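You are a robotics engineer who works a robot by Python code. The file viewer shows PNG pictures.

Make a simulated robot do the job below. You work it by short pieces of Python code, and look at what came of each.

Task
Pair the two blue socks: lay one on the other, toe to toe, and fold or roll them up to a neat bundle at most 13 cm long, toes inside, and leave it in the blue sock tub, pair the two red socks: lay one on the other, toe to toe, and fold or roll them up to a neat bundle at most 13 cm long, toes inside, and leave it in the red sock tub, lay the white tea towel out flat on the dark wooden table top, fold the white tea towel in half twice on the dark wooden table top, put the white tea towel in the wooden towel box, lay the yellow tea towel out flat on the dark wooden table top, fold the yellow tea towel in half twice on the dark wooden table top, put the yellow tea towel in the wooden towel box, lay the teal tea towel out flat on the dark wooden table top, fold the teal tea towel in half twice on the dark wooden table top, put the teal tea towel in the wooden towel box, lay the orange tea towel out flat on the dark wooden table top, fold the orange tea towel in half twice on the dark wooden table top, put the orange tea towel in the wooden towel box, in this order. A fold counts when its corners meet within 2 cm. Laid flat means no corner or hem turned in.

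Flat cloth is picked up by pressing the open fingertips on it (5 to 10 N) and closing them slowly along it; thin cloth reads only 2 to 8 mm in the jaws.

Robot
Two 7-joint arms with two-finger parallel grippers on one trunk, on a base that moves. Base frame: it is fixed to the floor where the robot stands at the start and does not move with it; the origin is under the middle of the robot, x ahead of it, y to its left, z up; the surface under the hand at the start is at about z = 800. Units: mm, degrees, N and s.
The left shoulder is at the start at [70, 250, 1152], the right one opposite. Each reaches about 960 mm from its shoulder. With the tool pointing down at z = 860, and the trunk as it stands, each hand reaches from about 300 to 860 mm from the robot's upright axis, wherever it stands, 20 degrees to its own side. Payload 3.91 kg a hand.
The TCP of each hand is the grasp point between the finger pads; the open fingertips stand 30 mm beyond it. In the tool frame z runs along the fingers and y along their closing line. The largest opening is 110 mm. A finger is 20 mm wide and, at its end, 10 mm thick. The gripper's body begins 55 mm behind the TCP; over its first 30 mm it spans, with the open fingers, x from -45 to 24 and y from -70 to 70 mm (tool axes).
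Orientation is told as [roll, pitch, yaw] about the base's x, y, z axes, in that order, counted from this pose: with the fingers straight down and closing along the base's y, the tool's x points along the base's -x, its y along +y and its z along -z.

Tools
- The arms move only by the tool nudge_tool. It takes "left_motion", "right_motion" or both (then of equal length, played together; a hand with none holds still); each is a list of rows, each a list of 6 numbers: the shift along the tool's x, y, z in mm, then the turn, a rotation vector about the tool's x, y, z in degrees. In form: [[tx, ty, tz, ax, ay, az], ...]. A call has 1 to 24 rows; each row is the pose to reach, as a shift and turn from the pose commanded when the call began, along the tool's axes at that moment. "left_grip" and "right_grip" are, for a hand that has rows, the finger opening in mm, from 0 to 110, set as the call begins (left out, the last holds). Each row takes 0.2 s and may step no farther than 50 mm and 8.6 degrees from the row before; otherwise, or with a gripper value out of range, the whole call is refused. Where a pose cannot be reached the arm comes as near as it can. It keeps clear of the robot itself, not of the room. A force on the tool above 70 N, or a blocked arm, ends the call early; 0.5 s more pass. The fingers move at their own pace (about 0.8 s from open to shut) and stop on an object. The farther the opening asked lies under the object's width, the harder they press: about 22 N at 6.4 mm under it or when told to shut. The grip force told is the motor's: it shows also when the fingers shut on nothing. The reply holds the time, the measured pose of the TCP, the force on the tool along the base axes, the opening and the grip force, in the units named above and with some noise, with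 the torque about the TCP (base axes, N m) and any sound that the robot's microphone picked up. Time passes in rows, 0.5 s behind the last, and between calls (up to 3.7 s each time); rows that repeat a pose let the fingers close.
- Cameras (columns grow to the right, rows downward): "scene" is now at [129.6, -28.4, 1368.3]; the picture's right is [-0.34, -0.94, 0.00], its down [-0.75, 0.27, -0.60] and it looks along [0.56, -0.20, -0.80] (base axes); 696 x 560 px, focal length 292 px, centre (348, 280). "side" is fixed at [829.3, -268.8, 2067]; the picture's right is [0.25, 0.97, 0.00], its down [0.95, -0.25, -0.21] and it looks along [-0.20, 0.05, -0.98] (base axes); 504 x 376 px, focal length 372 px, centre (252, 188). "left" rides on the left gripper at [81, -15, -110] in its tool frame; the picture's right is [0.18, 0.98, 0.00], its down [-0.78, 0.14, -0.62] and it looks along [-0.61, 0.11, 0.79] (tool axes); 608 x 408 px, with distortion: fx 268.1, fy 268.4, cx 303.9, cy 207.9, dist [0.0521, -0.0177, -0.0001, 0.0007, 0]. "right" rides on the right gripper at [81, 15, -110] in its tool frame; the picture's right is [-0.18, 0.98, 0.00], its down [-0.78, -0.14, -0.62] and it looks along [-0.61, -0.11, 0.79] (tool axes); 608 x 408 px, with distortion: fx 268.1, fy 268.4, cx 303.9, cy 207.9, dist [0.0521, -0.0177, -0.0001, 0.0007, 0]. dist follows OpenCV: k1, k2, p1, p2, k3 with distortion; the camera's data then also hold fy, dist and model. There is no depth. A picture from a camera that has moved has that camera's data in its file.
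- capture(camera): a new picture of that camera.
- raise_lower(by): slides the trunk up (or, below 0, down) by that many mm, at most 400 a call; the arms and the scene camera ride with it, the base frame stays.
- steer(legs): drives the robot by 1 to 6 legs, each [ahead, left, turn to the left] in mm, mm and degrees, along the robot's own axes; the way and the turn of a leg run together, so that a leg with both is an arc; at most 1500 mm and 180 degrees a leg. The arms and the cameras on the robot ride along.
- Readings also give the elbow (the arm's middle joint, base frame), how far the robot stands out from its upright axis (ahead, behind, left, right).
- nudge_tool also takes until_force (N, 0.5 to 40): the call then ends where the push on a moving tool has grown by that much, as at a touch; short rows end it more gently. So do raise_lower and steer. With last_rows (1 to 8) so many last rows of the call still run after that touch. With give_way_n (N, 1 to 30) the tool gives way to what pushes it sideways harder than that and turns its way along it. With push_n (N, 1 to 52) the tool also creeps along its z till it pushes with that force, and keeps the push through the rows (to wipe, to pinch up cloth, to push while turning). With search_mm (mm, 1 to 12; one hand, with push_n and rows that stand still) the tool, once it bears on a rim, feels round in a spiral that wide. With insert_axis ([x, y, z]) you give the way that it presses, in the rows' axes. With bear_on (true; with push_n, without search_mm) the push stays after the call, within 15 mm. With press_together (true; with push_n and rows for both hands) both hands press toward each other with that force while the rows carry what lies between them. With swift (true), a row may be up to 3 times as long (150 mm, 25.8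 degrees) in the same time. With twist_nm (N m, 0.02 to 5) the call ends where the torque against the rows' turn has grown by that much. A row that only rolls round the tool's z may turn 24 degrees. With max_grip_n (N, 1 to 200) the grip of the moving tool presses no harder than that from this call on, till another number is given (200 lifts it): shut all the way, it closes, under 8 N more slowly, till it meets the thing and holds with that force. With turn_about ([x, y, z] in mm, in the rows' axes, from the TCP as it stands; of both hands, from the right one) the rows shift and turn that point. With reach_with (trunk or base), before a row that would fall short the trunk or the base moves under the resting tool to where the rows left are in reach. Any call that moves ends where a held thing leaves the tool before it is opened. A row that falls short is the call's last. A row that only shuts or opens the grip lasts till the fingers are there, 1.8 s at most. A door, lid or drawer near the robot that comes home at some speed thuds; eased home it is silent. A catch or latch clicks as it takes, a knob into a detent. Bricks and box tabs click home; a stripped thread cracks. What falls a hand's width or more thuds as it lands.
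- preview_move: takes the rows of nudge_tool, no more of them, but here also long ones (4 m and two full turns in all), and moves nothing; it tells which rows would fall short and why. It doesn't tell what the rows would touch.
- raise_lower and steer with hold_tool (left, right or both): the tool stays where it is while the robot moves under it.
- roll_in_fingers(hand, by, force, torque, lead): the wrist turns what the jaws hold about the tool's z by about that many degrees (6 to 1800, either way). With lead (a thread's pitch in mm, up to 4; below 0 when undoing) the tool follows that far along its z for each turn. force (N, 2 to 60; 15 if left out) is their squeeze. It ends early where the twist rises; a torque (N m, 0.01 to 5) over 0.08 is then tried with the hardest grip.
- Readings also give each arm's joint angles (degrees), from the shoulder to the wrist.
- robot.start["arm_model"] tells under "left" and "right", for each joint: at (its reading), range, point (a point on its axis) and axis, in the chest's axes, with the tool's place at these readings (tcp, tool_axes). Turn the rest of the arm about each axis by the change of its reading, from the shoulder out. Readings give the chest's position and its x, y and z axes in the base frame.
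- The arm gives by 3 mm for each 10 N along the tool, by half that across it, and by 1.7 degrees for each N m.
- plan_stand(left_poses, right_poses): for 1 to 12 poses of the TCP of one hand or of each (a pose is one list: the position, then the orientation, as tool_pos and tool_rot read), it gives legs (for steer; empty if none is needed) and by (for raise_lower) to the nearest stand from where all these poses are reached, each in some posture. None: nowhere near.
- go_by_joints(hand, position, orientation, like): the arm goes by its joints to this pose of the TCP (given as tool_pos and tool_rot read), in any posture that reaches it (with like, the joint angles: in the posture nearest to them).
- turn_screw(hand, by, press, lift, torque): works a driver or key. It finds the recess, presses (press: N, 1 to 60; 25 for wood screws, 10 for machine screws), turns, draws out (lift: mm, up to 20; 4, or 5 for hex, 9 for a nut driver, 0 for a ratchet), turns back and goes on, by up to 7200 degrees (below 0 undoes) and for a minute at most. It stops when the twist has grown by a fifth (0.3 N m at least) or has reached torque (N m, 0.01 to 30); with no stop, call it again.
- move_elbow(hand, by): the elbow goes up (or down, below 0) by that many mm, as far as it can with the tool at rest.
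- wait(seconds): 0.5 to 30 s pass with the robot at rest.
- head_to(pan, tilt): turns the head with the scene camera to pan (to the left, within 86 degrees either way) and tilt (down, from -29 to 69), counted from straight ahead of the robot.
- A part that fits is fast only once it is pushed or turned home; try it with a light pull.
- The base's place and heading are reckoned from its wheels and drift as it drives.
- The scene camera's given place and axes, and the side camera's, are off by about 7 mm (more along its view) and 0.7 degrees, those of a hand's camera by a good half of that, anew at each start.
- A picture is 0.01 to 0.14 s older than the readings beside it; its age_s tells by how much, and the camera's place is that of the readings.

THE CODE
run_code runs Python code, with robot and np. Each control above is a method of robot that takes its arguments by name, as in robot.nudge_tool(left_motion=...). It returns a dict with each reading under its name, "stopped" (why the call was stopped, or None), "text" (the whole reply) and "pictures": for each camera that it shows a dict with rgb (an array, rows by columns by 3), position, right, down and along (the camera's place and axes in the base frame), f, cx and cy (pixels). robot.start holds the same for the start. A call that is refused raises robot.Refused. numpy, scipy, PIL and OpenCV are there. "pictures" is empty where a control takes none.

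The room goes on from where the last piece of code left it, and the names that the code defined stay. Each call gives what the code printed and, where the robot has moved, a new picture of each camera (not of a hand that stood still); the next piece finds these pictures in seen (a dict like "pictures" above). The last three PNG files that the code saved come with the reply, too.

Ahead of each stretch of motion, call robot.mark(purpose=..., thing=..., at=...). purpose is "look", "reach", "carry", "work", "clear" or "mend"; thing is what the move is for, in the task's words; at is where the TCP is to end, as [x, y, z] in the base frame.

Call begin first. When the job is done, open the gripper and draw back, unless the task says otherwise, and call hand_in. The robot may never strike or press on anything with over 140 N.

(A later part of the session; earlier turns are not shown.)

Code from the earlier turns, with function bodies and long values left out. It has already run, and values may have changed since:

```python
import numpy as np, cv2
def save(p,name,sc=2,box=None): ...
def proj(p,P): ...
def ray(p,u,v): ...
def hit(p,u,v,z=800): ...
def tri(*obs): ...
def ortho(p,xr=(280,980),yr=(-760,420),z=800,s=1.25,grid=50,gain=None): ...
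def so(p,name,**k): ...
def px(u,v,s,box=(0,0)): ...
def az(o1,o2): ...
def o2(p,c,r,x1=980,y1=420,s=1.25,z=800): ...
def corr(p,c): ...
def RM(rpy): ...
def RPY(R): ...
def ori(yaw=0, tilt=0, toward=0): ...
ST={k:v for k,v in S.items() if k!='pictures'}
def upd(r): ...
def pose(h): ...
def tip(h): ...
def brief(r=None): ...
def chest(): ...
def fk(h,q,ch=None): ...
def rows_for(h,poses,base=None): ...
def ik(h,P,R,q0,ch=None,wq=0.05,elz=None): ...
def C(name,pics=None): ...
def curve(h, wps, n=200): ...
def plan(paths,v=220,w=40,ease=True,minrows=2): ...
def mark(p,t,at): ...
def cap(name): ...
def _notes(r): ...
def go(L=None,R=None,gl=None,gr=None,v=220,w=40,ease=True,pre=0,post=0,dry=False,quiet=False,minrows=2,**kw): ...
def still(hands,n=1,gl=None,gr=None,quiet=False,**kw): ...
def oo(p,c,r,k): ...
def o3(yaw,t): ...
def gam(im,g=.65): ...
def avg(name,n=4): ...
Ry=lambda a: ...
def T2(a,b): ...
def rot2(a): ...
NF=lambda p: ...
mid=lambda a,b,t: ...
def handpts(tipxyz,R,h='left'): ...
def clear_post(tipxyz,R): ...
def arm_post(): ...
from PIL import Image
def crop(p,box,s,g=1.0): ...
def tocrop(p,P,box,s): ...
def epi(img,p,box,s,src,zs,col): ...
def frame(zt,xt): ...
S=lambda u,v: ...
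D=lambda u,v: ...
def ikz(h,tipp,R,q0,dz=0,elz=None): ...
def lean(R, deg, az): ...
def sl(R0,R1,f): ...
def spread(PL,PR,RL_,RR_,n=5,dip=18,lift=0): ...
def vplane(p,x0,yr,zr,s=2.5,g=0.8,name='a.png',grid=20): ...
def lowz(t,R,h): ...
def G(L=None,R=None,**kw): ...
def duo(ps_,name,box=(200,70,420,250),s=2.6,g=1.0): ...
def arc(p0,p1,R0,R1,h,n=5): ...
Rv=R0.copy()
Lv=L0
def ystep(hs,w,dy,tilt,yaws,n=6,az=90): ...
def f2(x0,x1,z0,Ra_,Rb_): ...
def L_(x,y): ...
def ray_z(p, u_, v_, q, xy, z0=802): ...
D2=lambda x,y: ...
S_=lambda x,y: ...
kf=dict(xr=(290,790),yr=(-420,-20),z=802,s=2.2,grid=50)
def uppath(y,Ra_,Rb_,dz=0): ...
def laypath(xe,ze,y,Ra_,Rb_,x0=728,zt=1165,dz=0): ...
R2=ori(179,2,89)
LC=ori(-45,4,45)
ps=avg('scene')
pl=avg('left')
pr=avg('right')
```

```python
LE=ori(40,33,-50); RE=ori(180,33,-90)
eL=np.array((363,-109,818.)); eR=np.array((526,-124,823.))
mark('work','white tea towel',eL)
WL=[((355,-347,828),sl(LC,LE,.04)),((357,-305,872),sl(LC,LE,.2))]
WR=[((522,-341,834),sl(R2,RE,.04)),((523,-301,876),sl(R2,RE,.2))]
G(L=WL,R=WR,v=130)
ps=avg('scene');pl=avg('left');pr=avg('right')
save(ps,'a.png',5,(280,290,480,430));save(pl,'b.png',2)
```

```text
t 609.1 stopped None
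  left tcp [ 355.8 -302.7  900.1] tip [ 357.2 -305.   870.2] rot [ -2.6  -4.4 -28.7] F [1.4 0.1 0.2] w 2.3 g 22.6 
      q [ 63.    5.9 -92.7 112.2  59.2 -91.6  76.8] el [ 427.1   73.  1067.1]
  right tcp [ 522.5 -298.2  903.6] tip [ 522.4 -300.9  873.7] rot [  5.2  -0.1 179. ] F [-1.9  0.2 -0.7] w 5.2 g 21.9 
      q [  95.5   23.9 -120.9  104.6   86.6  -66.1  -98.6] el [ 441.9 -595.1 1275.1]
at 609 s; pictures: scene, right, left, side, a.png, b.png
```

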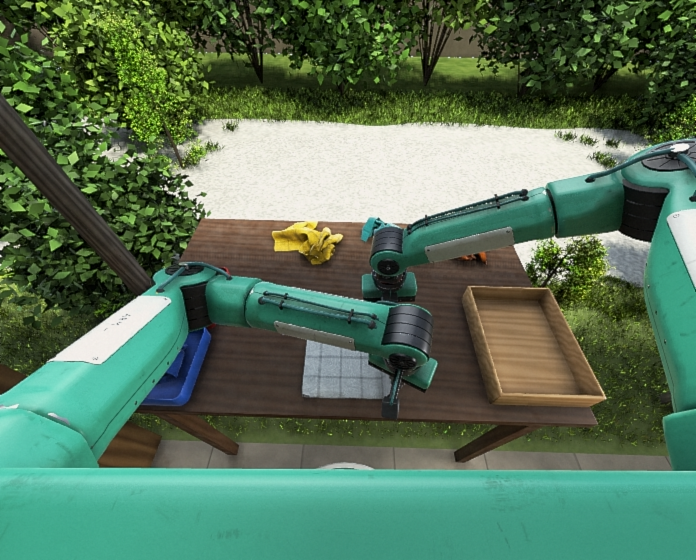

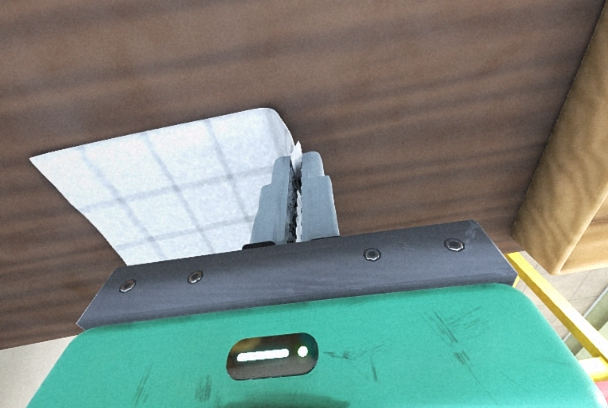

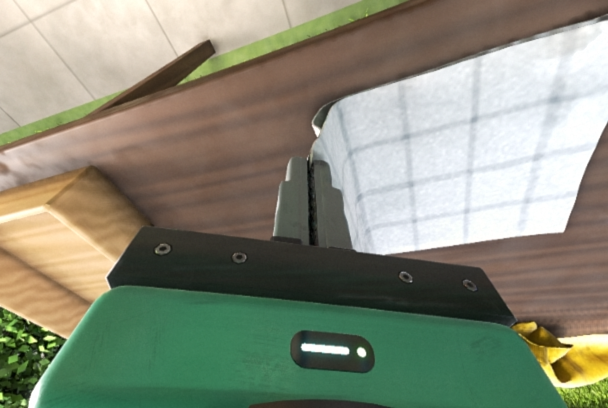

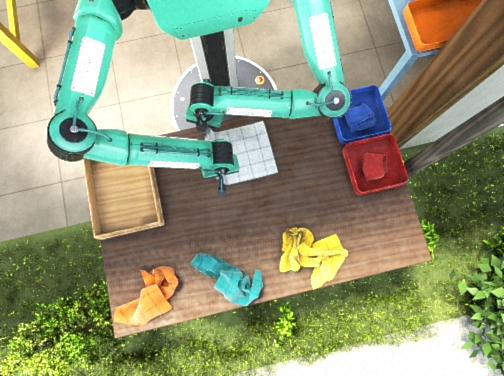

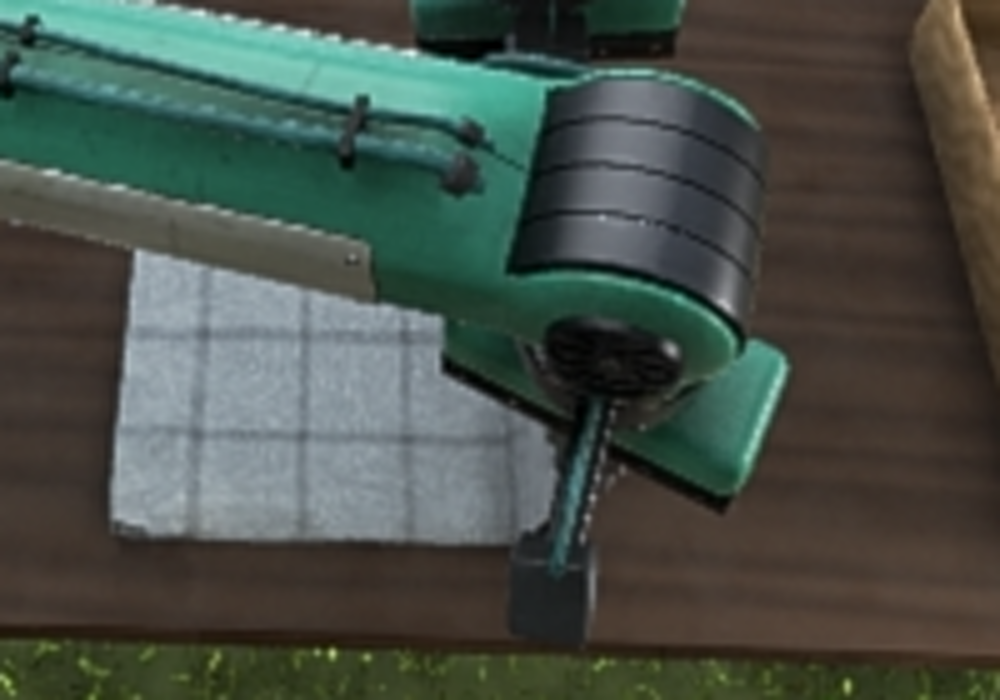

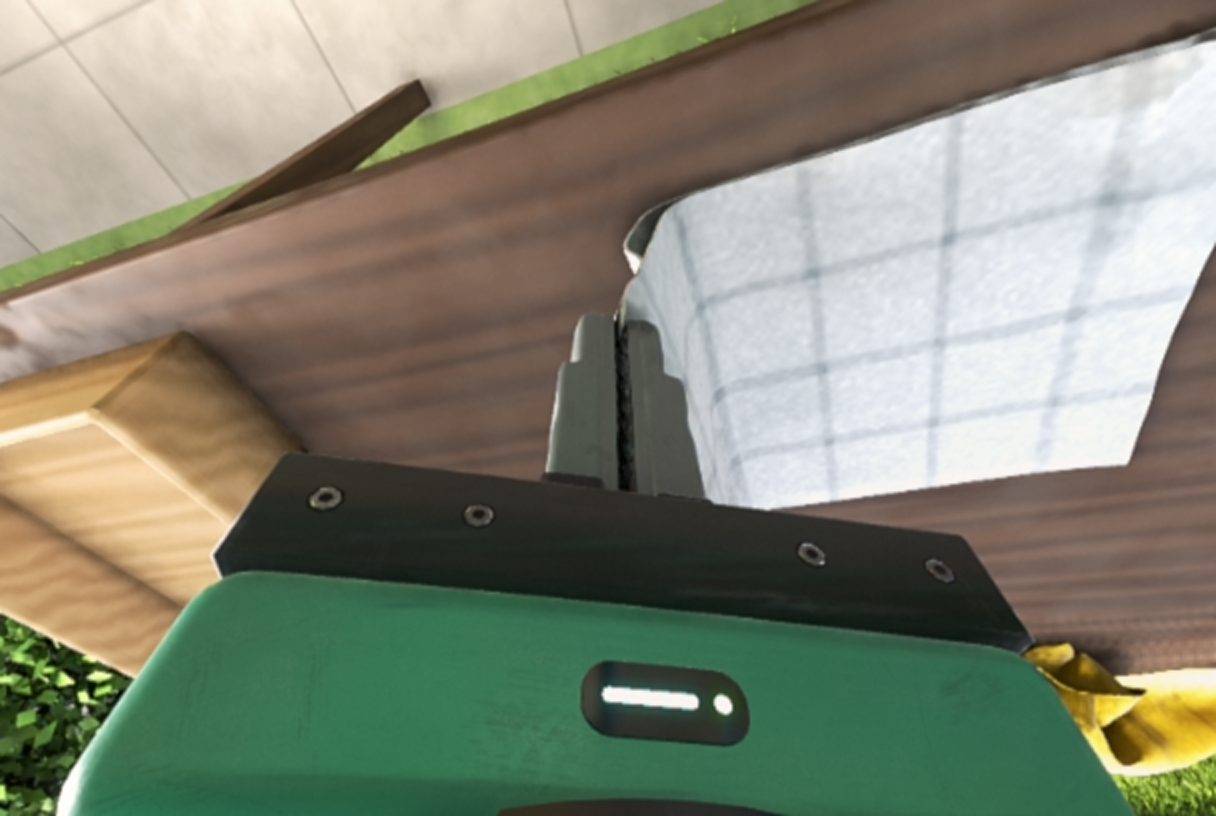

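```python
print(hit(pr,29,157,807),hit(pl,564,232,800),hit(ps,302.5,396.5,802))
so(pl,'a.png',xr=(310,600),yr=(-330,-50),z=800,s=3.2,grid=20)
so(pr,'b.png',xr=(310,600),yr=(-330,-50),z=807,s=3.2,grid=20)
so(ps,'c.png',xr=(310,600),yr=(-330,-50),z=802,s=3.2,grid=20)
```

```text
[ 540.1 -103.   807. ] [545.6 -97.5 800. ] [ 346.4 -104.5  802. ]
at 609 s; pictures: a.png, b.png, c.png
```

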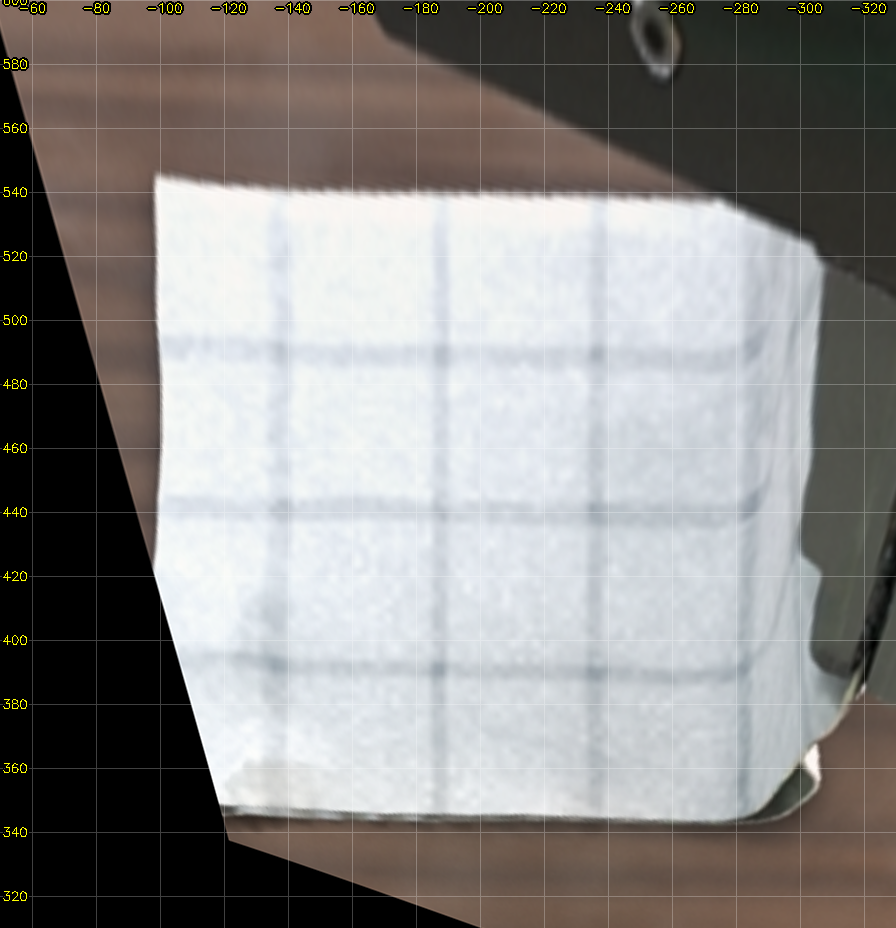

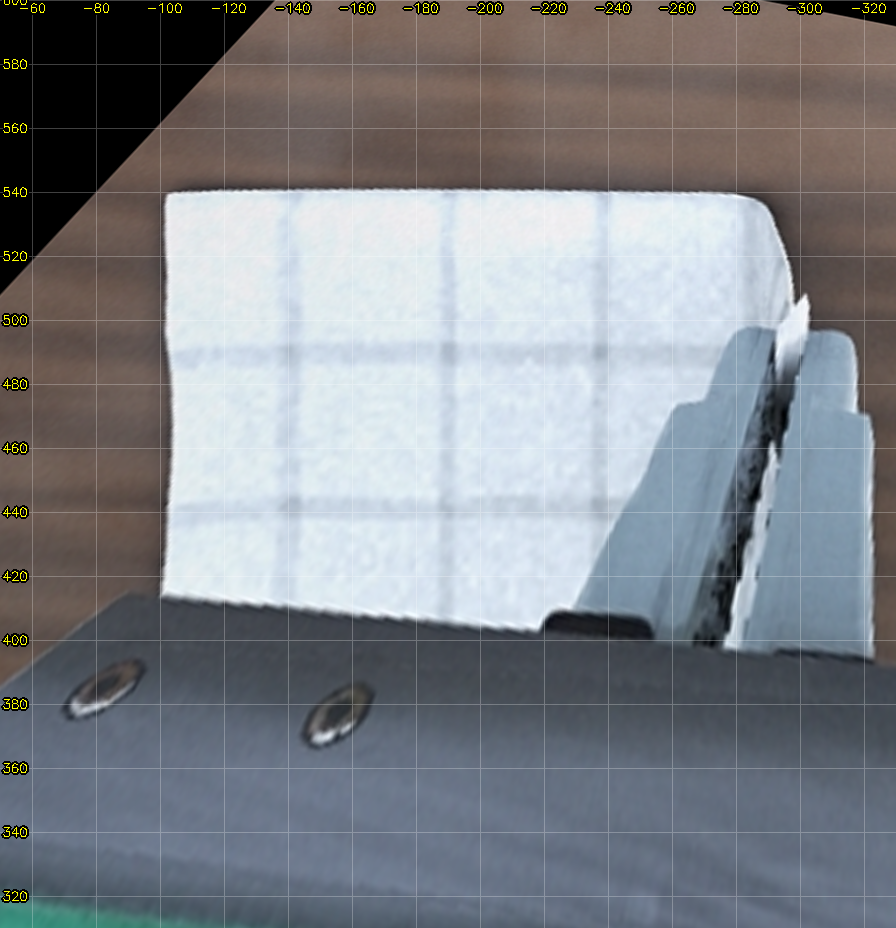

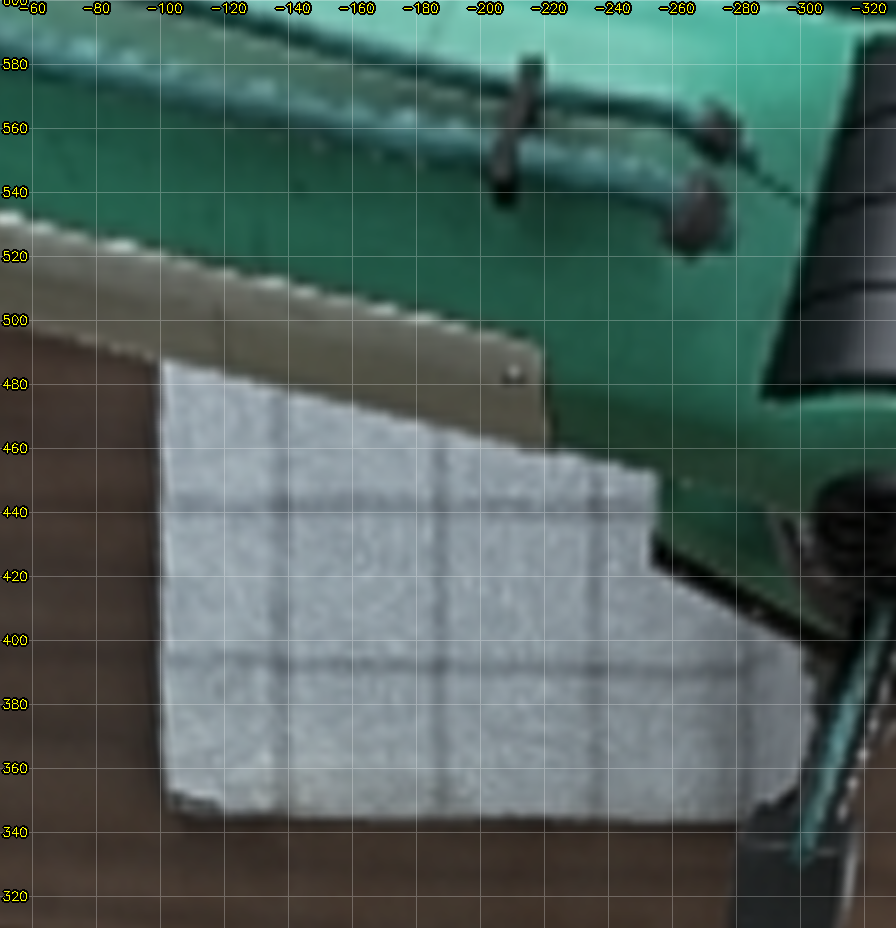

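```python
eL=np.array((363.5,-120,818.)); eR=np.array((524,-132,823.))
WL=[((360,-236,890),sl(LC,LE,.48)),((363,-165,864),sl(LC,LE,.8)),(eL,LE)]
WR=[((523,-238,896),sl(R2,RE,.48)),((524,-172,868),sl(R2,RE,.8)),(eR,RE)]
G(L=WL,R=WR,v=130)
ps=avg('scene');pl=avg('left');pr=avg('right')
save(ps,'a.png',5,(240,280,440,430));save(pl,'b.png',2);save(pr,'c.png',2)
```

```text
t 612.3 stopped None
  left tcp [ 351.5 -107.3  841.9] tip [ 362.  -119.8  816.7] rot [-33.    0.3  40.4] F [-0.4  0.3  0.5] w 2.3 g 22.2 
      q [ 32.6  48.2 -81.6 134.4  19.1 -63.1 128.1] el [ 225.  336. 1016.]
  right tcp [ 523.7 -115.4  846.5] tip [ 523.9 -131.8  821.4] rot [  33.2    0.3 -179.9] F [-0.8 -0.6 -0.8] w 4.9 g 21.8 
      q [  81.   -14.4 -119.5   65.    88.   -94.3  -98. ] el [ 447.1 -332.  1182. ]
at 612 s; pictures: scene, right, left, side, a.png, b.png, c.png
```

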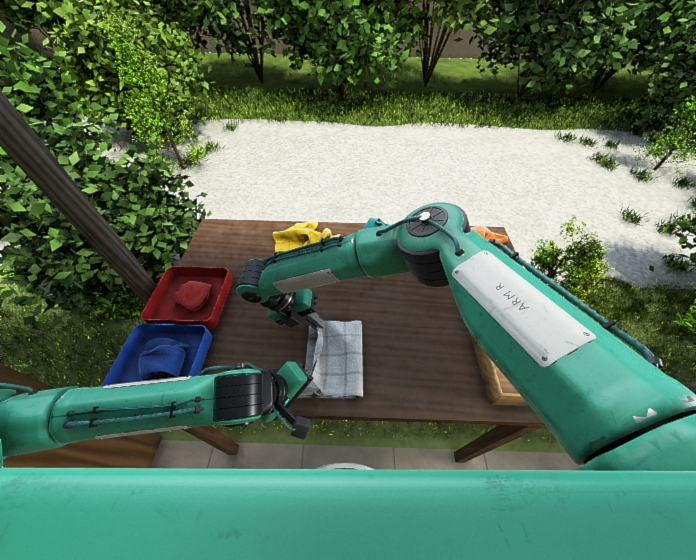

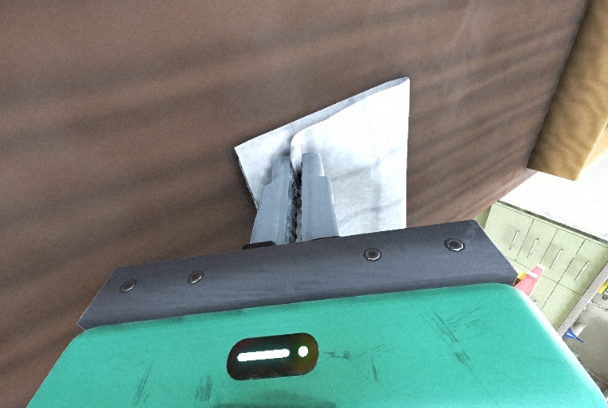

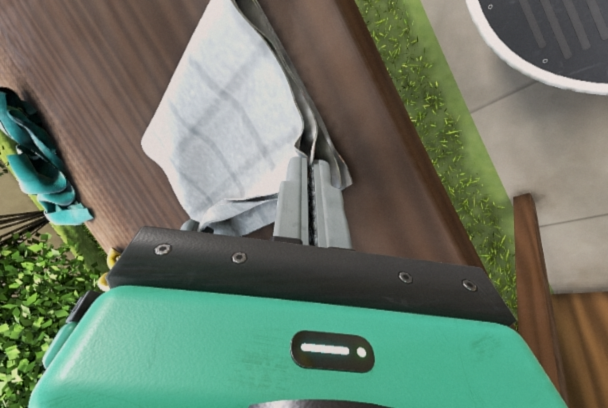

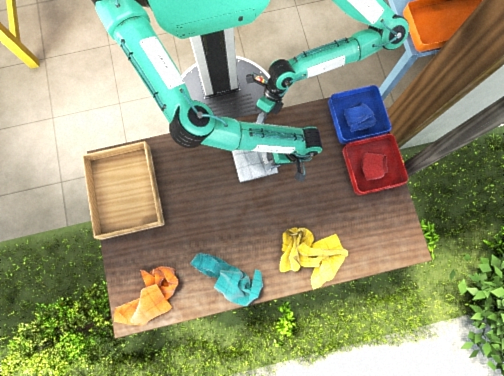

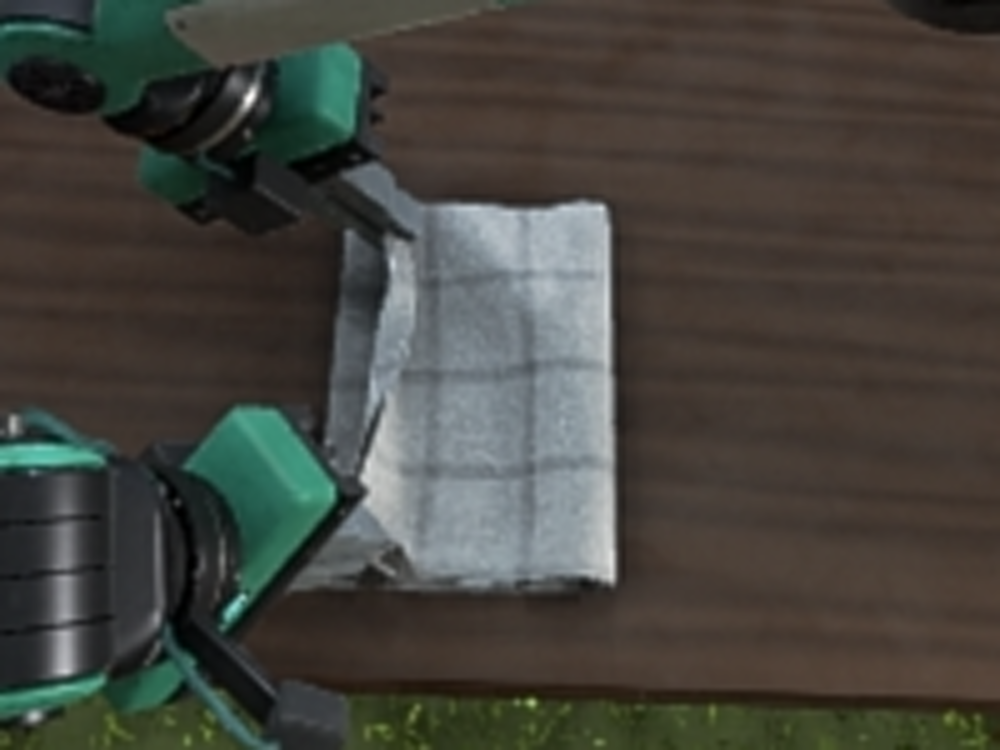

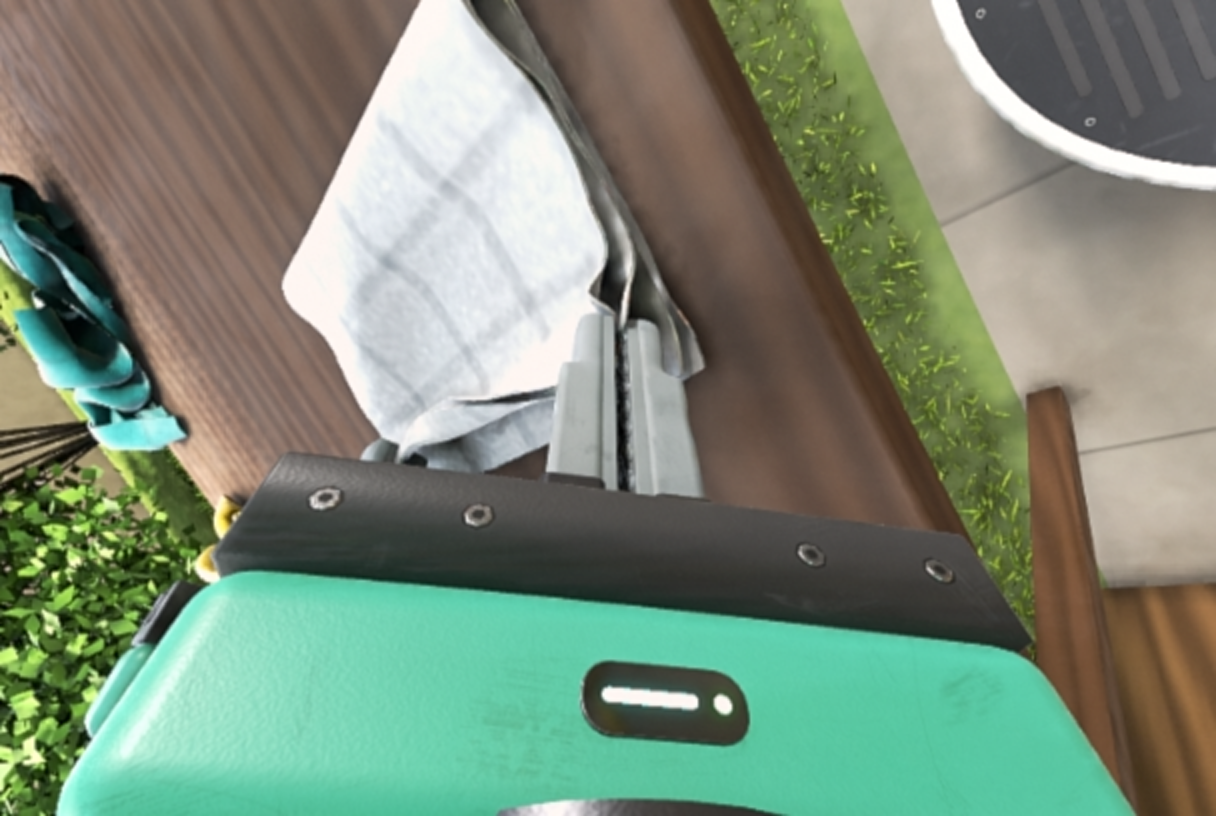

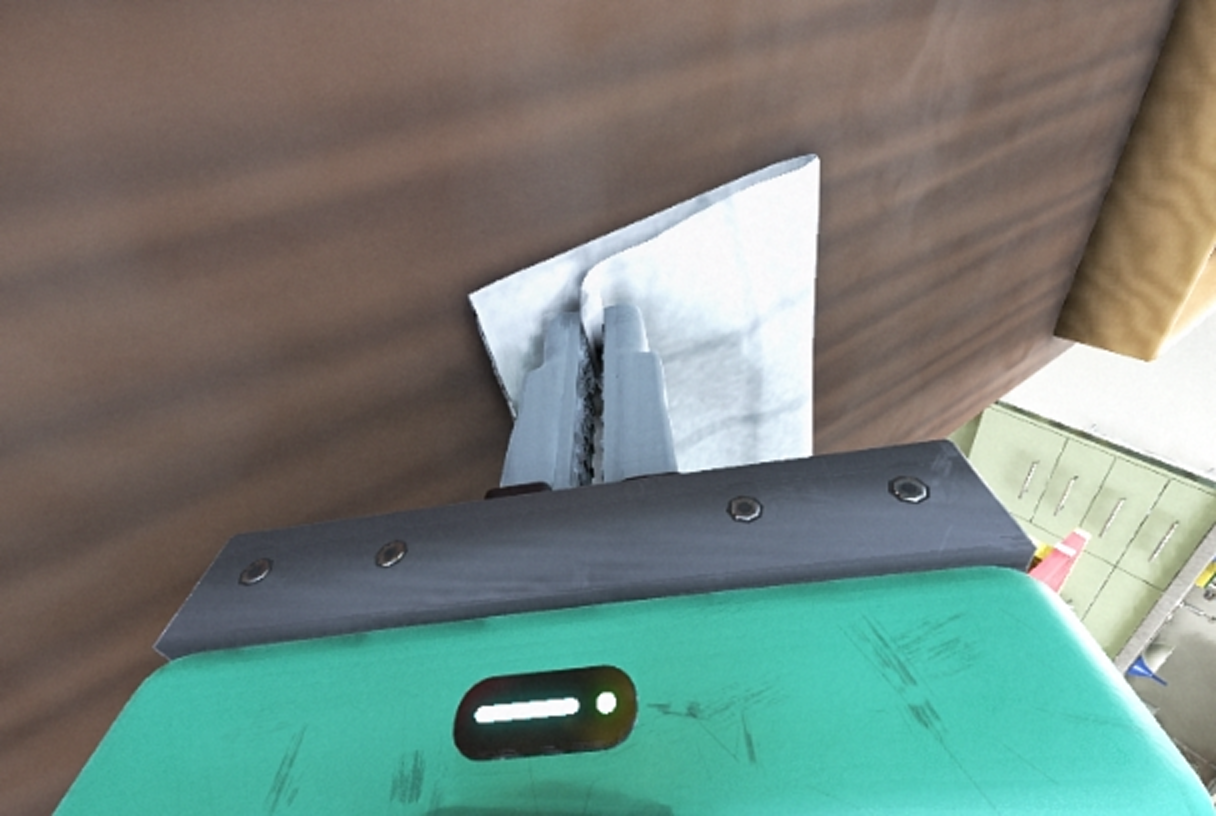

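```python
so(ps,'a.png',xr=(310,600),yr=(-300,-50),z=804,s=3.2,grid=20)
so(pr,'b.png',xr=(440,600),yr=(-280,-60),z=808,s=4,grid=20)
so(pl,'c.png',xr=(310,600),yr=(-300,-50),z=802,s=3.2,grid=20)
```

```text
at 612 s; pictures: a.png, b.png, c.png
```

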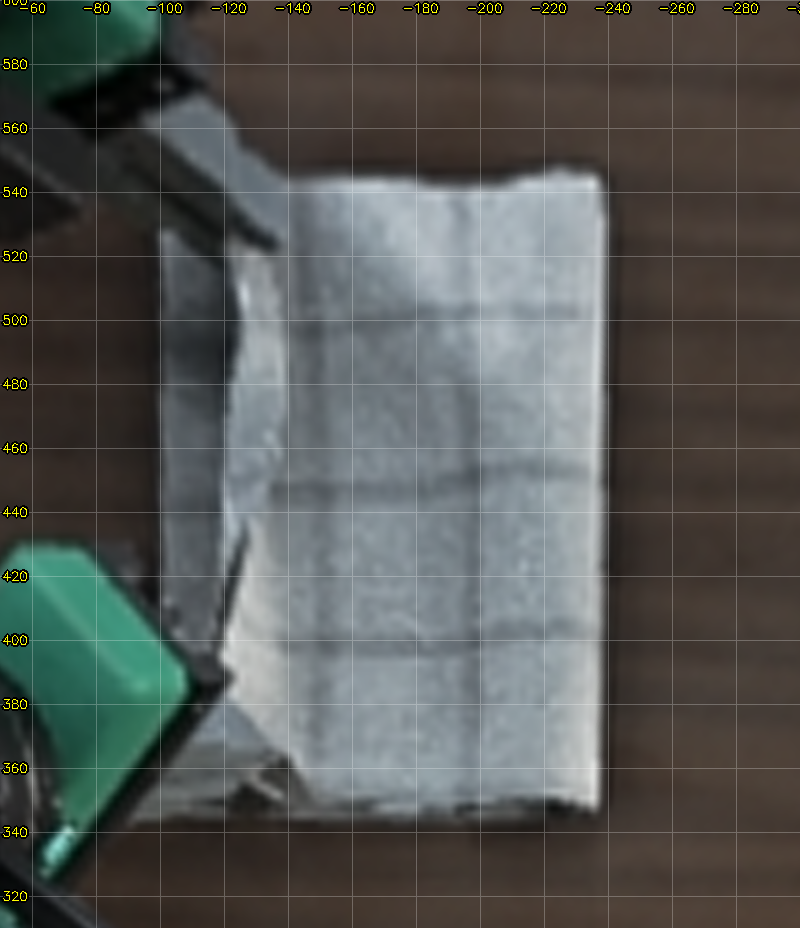

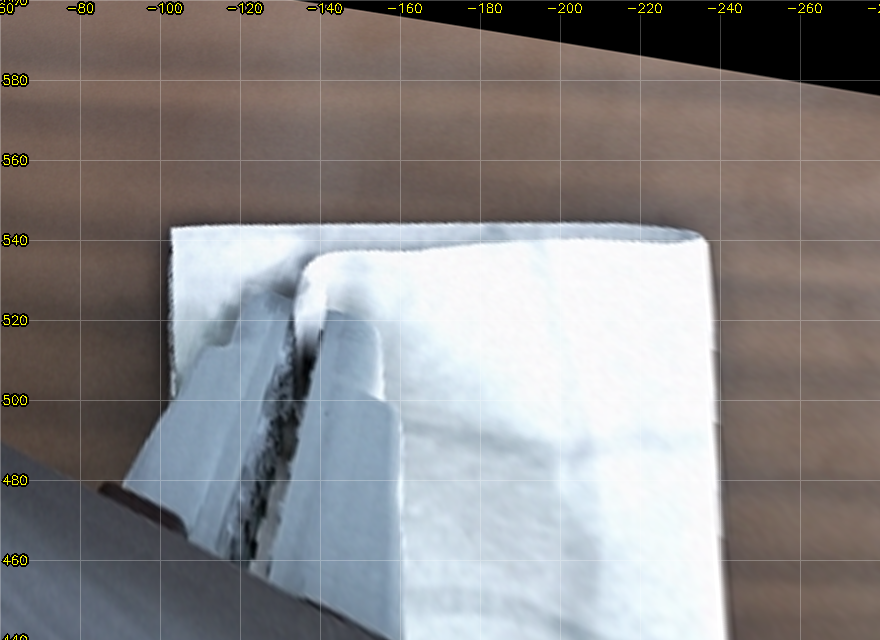

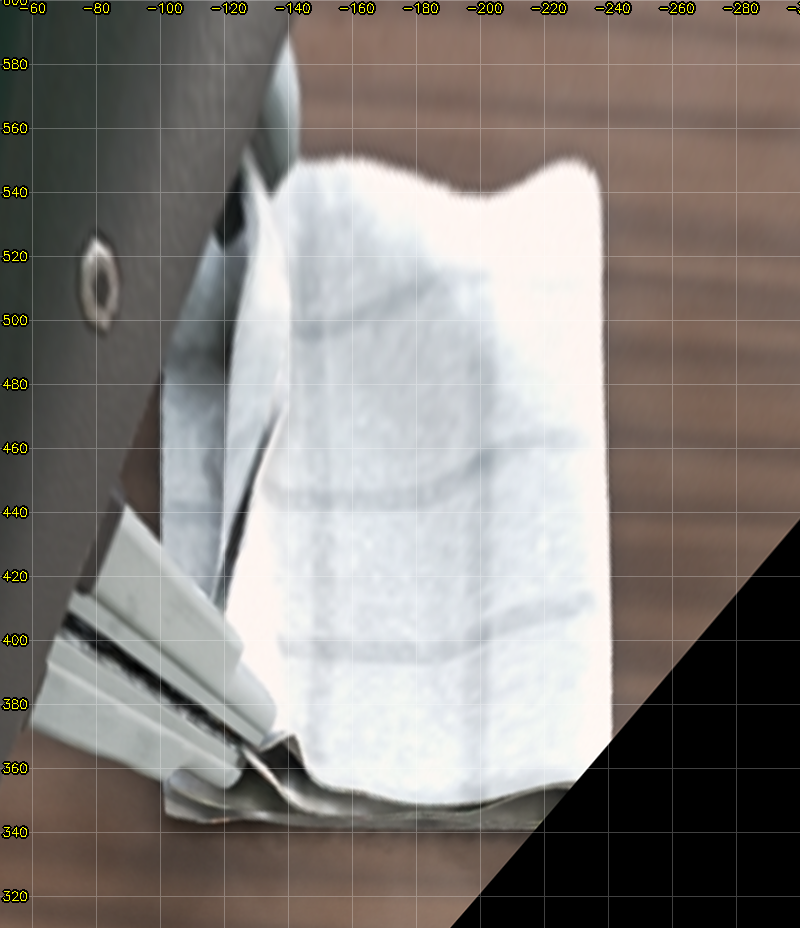

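```python
G(L=[((361.5,-114,817),LE)],R=[((525,-126,822),RE)],v=40,quiet=True)
mark('clear','white tea towel',(355,-105,850))
G(L=[((360,-112,821),ori(40,27,-50)),((353,-104,848),ori(40,8,-50))],R=[((525,-124,826),ori(180,27,-90)),((525,-116,853),ori(180,8,-90))],gl=24,gr=24,pre=1,v=70,w=30)
ps=avg('scene');pl=avg('left');pr=avg('right')
so(ps,'a.png',xr=(310,600),yr=(-300,-50),z=804,s=3.2,grid=20);save(pl,'b.png',3,(120,20,480,280));save(pr,'c.png',3,(140,20,500,280))
```

```text
t 616.0 stopped None
  left tcp [ 349.5 -102.   877.5] tip [ 352.3 -105.1  847.8] rot [-8.  -0.2 40. ] F [-0.3  0.2  0.3] w 24.4 g 0.1 
      q [ 44.6  38.2 -79.5 133.2  46.  -93.1 127.8] el [ 303.   282.9 1019.9]
  right tcp [ 525.1 -113.3  882.3] tip [ 525.2 -117.5  852.6] rot [   8.     0.2 -179.7] F [-0.3 -0.2 -0.7] w 23.9 g 0.1 
      q [  84.5    0.  -110.3   83.1   85.4  -77.2  -95.3] el [ 468.1 -430.1 1204.9]
at 616 s; pictures: scene, right, left, side, a.png, b.png, c.png
```

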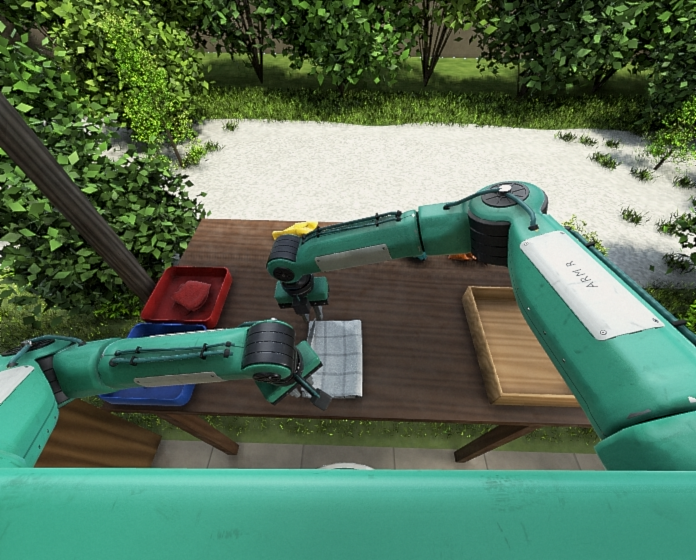

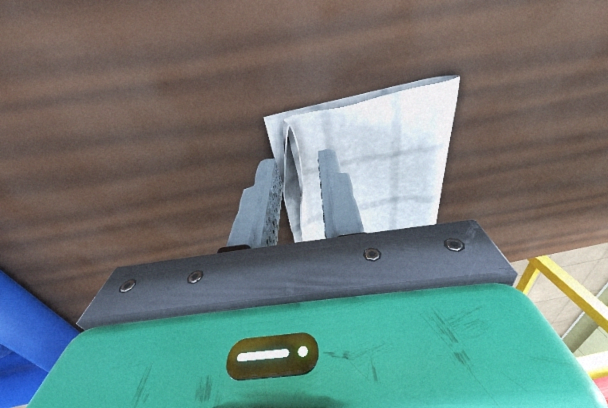

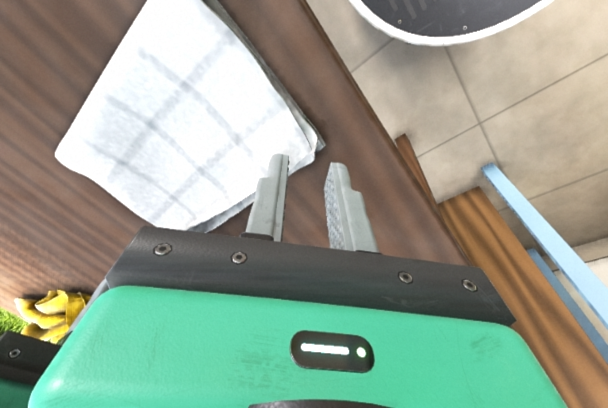

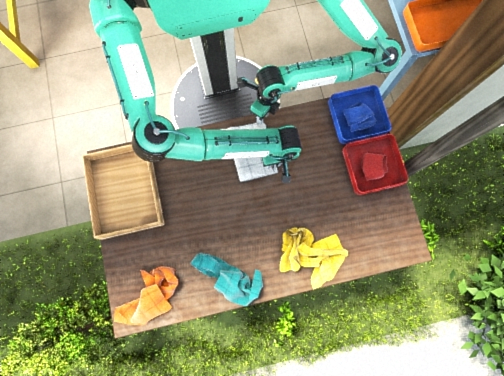

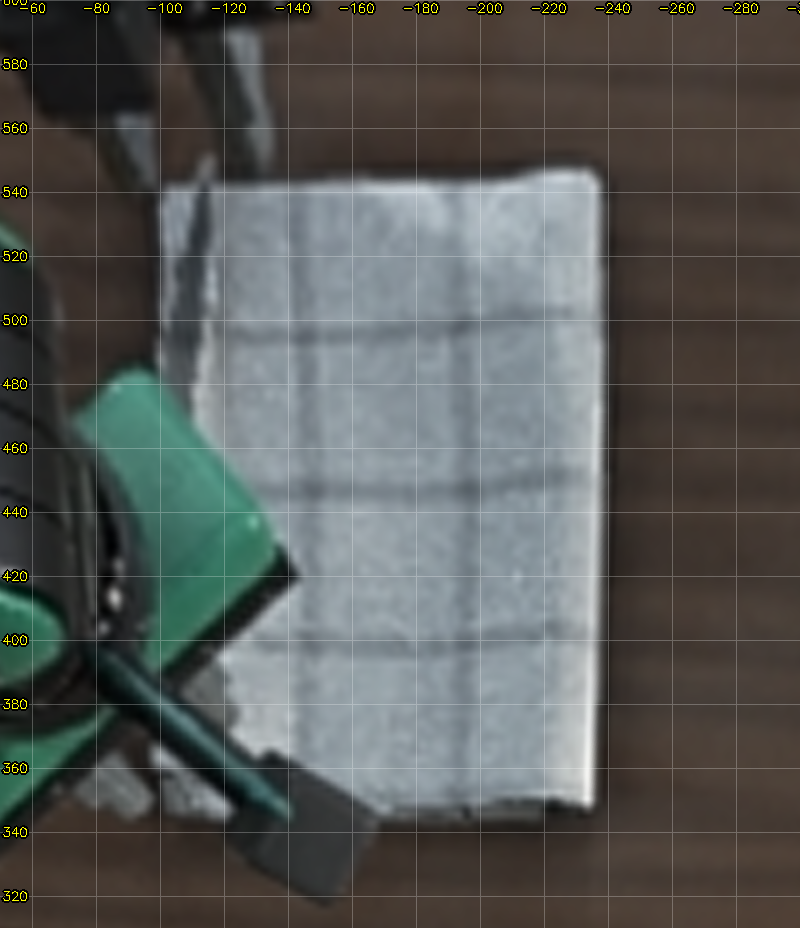

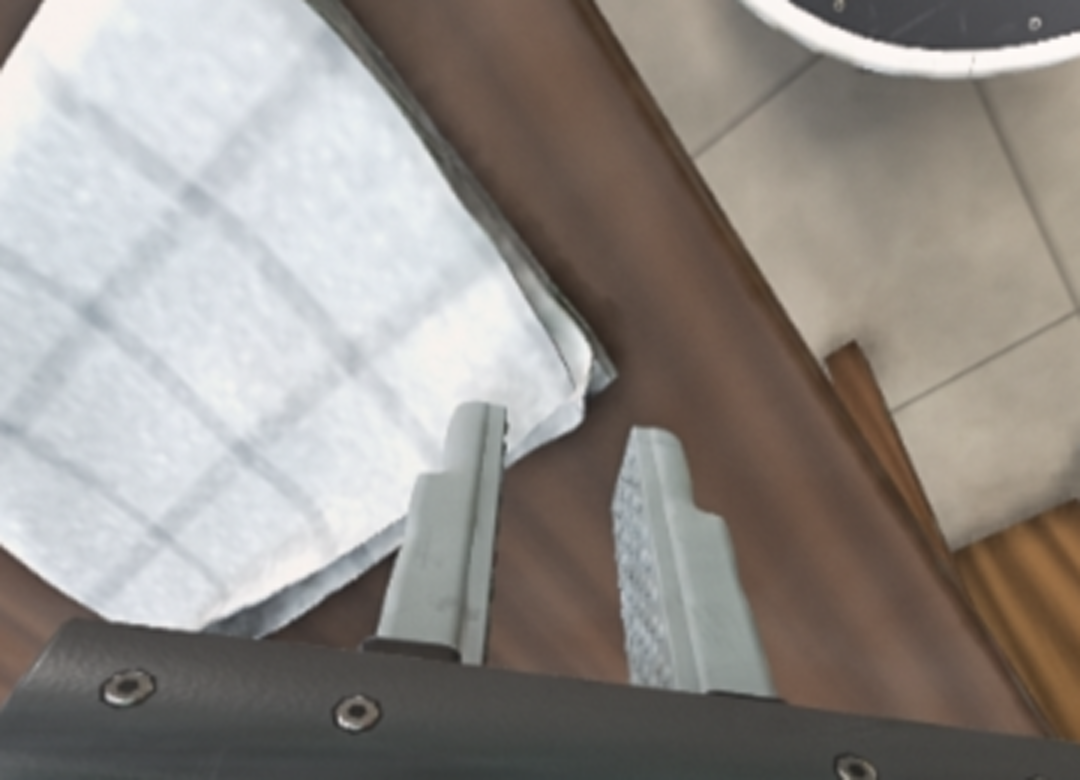

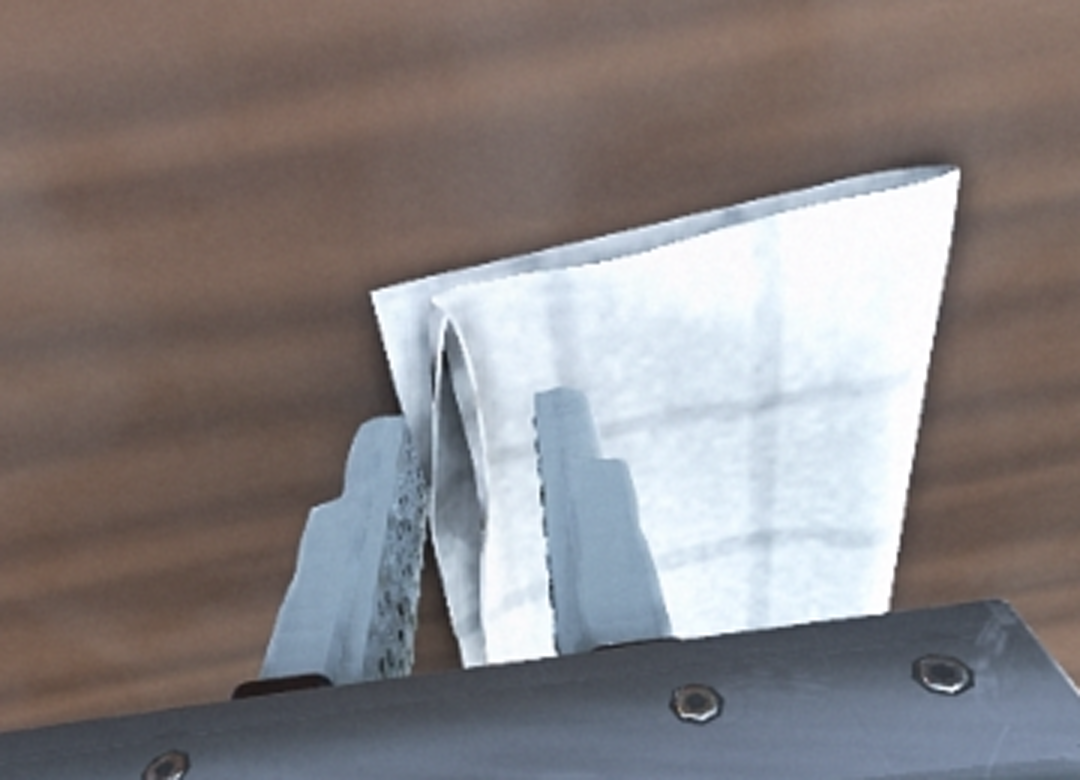

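```python
def GL(p,s=15): return lean(ori(-90,s,-90),p,0)
def GR(p,s=15): return lean(ori(90,s,90),p,0)
yc=-169
qL=[60,40,-85,120,60,-80,0.];qR=[60,40,-85,120,60,-80,-90.]
c0,C0=chest()
for back in (0,80,150):
  for p in (55,70,85):
    o=[]
    for h,Rm,y,q0 in(('left',GL(p),yc+46,ST['left_joint angles'][:6]+[-60]),('right',GR(p),yc-46,[45,40,-80,130,46,-90,-90])):
        o.append(ikz(h,(299+back,y,803),Rm,q0))
    print(back,p,o)
def tcp(t,R): return list(map(float,np.r_[np.array(t,float)-30*R[:,2],RPY(R)]))
for p in (55,70):
    r=robot.plan_stand(left_poses=[tcp((299,yc+46,803),GL(p))],right_poses=[tcp((299,yc-46,803),GR(p))]);print(r['text'][:400])
```

```text
0 55 [(array([ 15.,  41., -95., 132., -45., -78.,   2.]), 0.1, array([148., 303., 945.])), (array([  8.,  32., -89., 128., -45., -79.,  -5.]), 0.1, array([ 122., -642.,  905.]))]
0 70 [(array([  23.,   38., -111.,  125.,  -62.,  -87.,   13.]), 0.1, array([191., 286., 946.])), (array([  19.,   30., -105.,  121.,  -60.,  -86.,    7.]), 0.1, array([ 178., -632.,  913.]))]
0 85 [(array([  30.,   32., -124.,  116.,  -72.,  -99.,   18.]), 0.1, array([238., 250., 943.])), (array([  27.,   25., -119.,  112.,  -71.,  -98.,   14.]), 0.1, array([ 230., -600.,  917.]))]
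80 55 [(array([ 16.,  41., -83., 129., -34., -70.,  -3.]), 0.1, array([159., 301., 947.])), (array([  9.,  31., -76., 125., -35., -70., -12.]), 0.1, array([ 129., -634.,  902.]))]
80 70 [(array([ 24.,  40., -99., 122., -54., -76.,  11.]), 0.1, array([200., 295., 957.])), (array([ 20.,  32., -94., 119., -53., -76.,   5.]), 0.1, array([ 187., -640.,  920.]))]
80 85 [(array([  34.,   35., -116.,  114.,  -67.,  -89.,   21.]), 0.1, array([253., 266., 962.])), (array([  30.,   28., -111.,  110.,  -66.,  -88.,   16.]), 0.1, array([ 247., -616.,  934.]))]
150 55 [(array([ 17.,  39., -73., 123., -24., -63.,  -9.]), 0.1, array([173., 290., 942.])), (array([ 10.,  28., -65., 120., -26., -64., -20.]), 0.1, array([ 140., -616.,  895.]))]
150 70 [(array([ 25.,  40., -90., 118., -47., -67.,   8.]), 0.1, array([207., 293., 958.])), (array([ 20.,  31., -83., 115., -48., -66.,   1.]), 0.1, array([ 191., -635.,  919.]))]
150 85 [(array([  36.,   35., -109.,  110.,  -62.,  -80.,   22.]), 0.1, array([266., 270., 974.])), (array([  33.,   29., -104.,  107.,  -62.,  -79.,   17.]), 0.1, array([ 261., -620.,  945.]))]
legs: []
by: 0.0
legs: []
by: 0.0
at 616 s; pictures: scene, side
```

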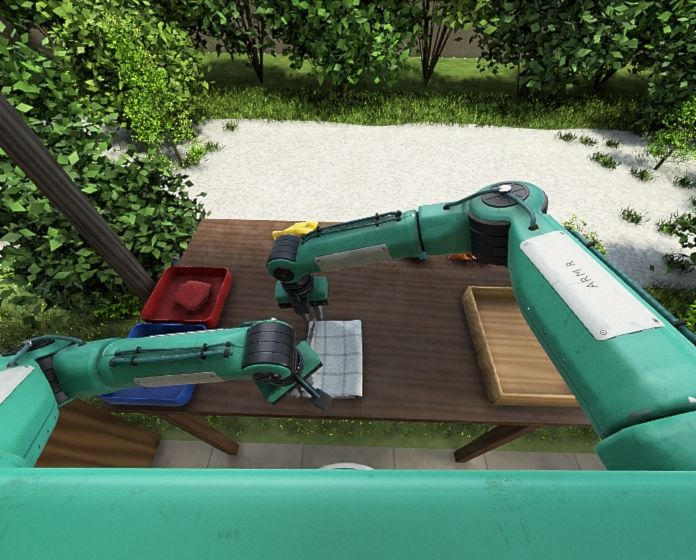

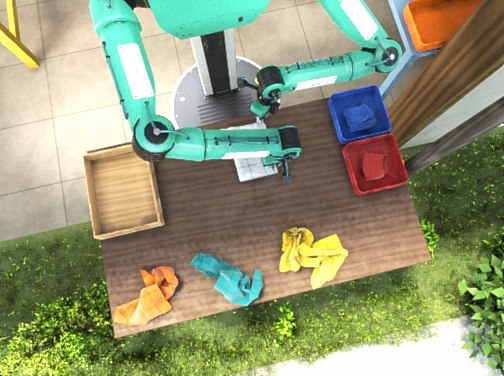

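```python
RB=ori(180,6,90)
mark('work','white tea towel',(522,-75,820))
G(R=[((522,-116,830),ori(180,2,90)),((522,-114,818),RB),((522,-98,817),RB),((522,-74,819),RB),((525,-66,860),Rv)],
  L=[((358,-112,858),ori(32,5,-50)),((366,-127,862),ori(24,2,-50)),((374,-143,862),ori(16)),((381,-158,860),ori(8)),((386,-169,856),Lv)],gr=36,gl=88,v=70)
ps=avg('scene');pl=avg('left');pr=avg('right')
so(pl,'a.png',xr=(280,580),yr=(-290,-50),z=799,s=3.2,grid=20);so(pr,'b.png',xr=(440,600),yr=(-280,-60),z=808,s=4,grid=20);save(pr,'c.png',3,(200,20,560,280))
```

```text
t 619.0 stopped None
  left tcp [ 386.3 -168.4  886.3] tip [ 386.1 -168.3  856.3] rot [0.2 0.3 0. ] F [-0.1  0.2  0.3] w 87.4 g 0.0 
      q [ 56.5  24.5 -85.1 120.2  59.  -96.9  92.6] el [ 382.   198.9 1045.1]
  right tcp [524.4 -66.2 889.8] tip [524.3 -66.2 859.8] rot [  0.   -0.1 179.8] F [-0.3  0.2 -0.3] w 35.9 g 0.1 
      q [  82.8   -1.9 -106.6   80.7   85.1  -72.8  -95.4] el [ 465.9 -416.1 1193. ]
at 619 s; pictures: scene, right, left, side, a.png, b.png, c.png
```

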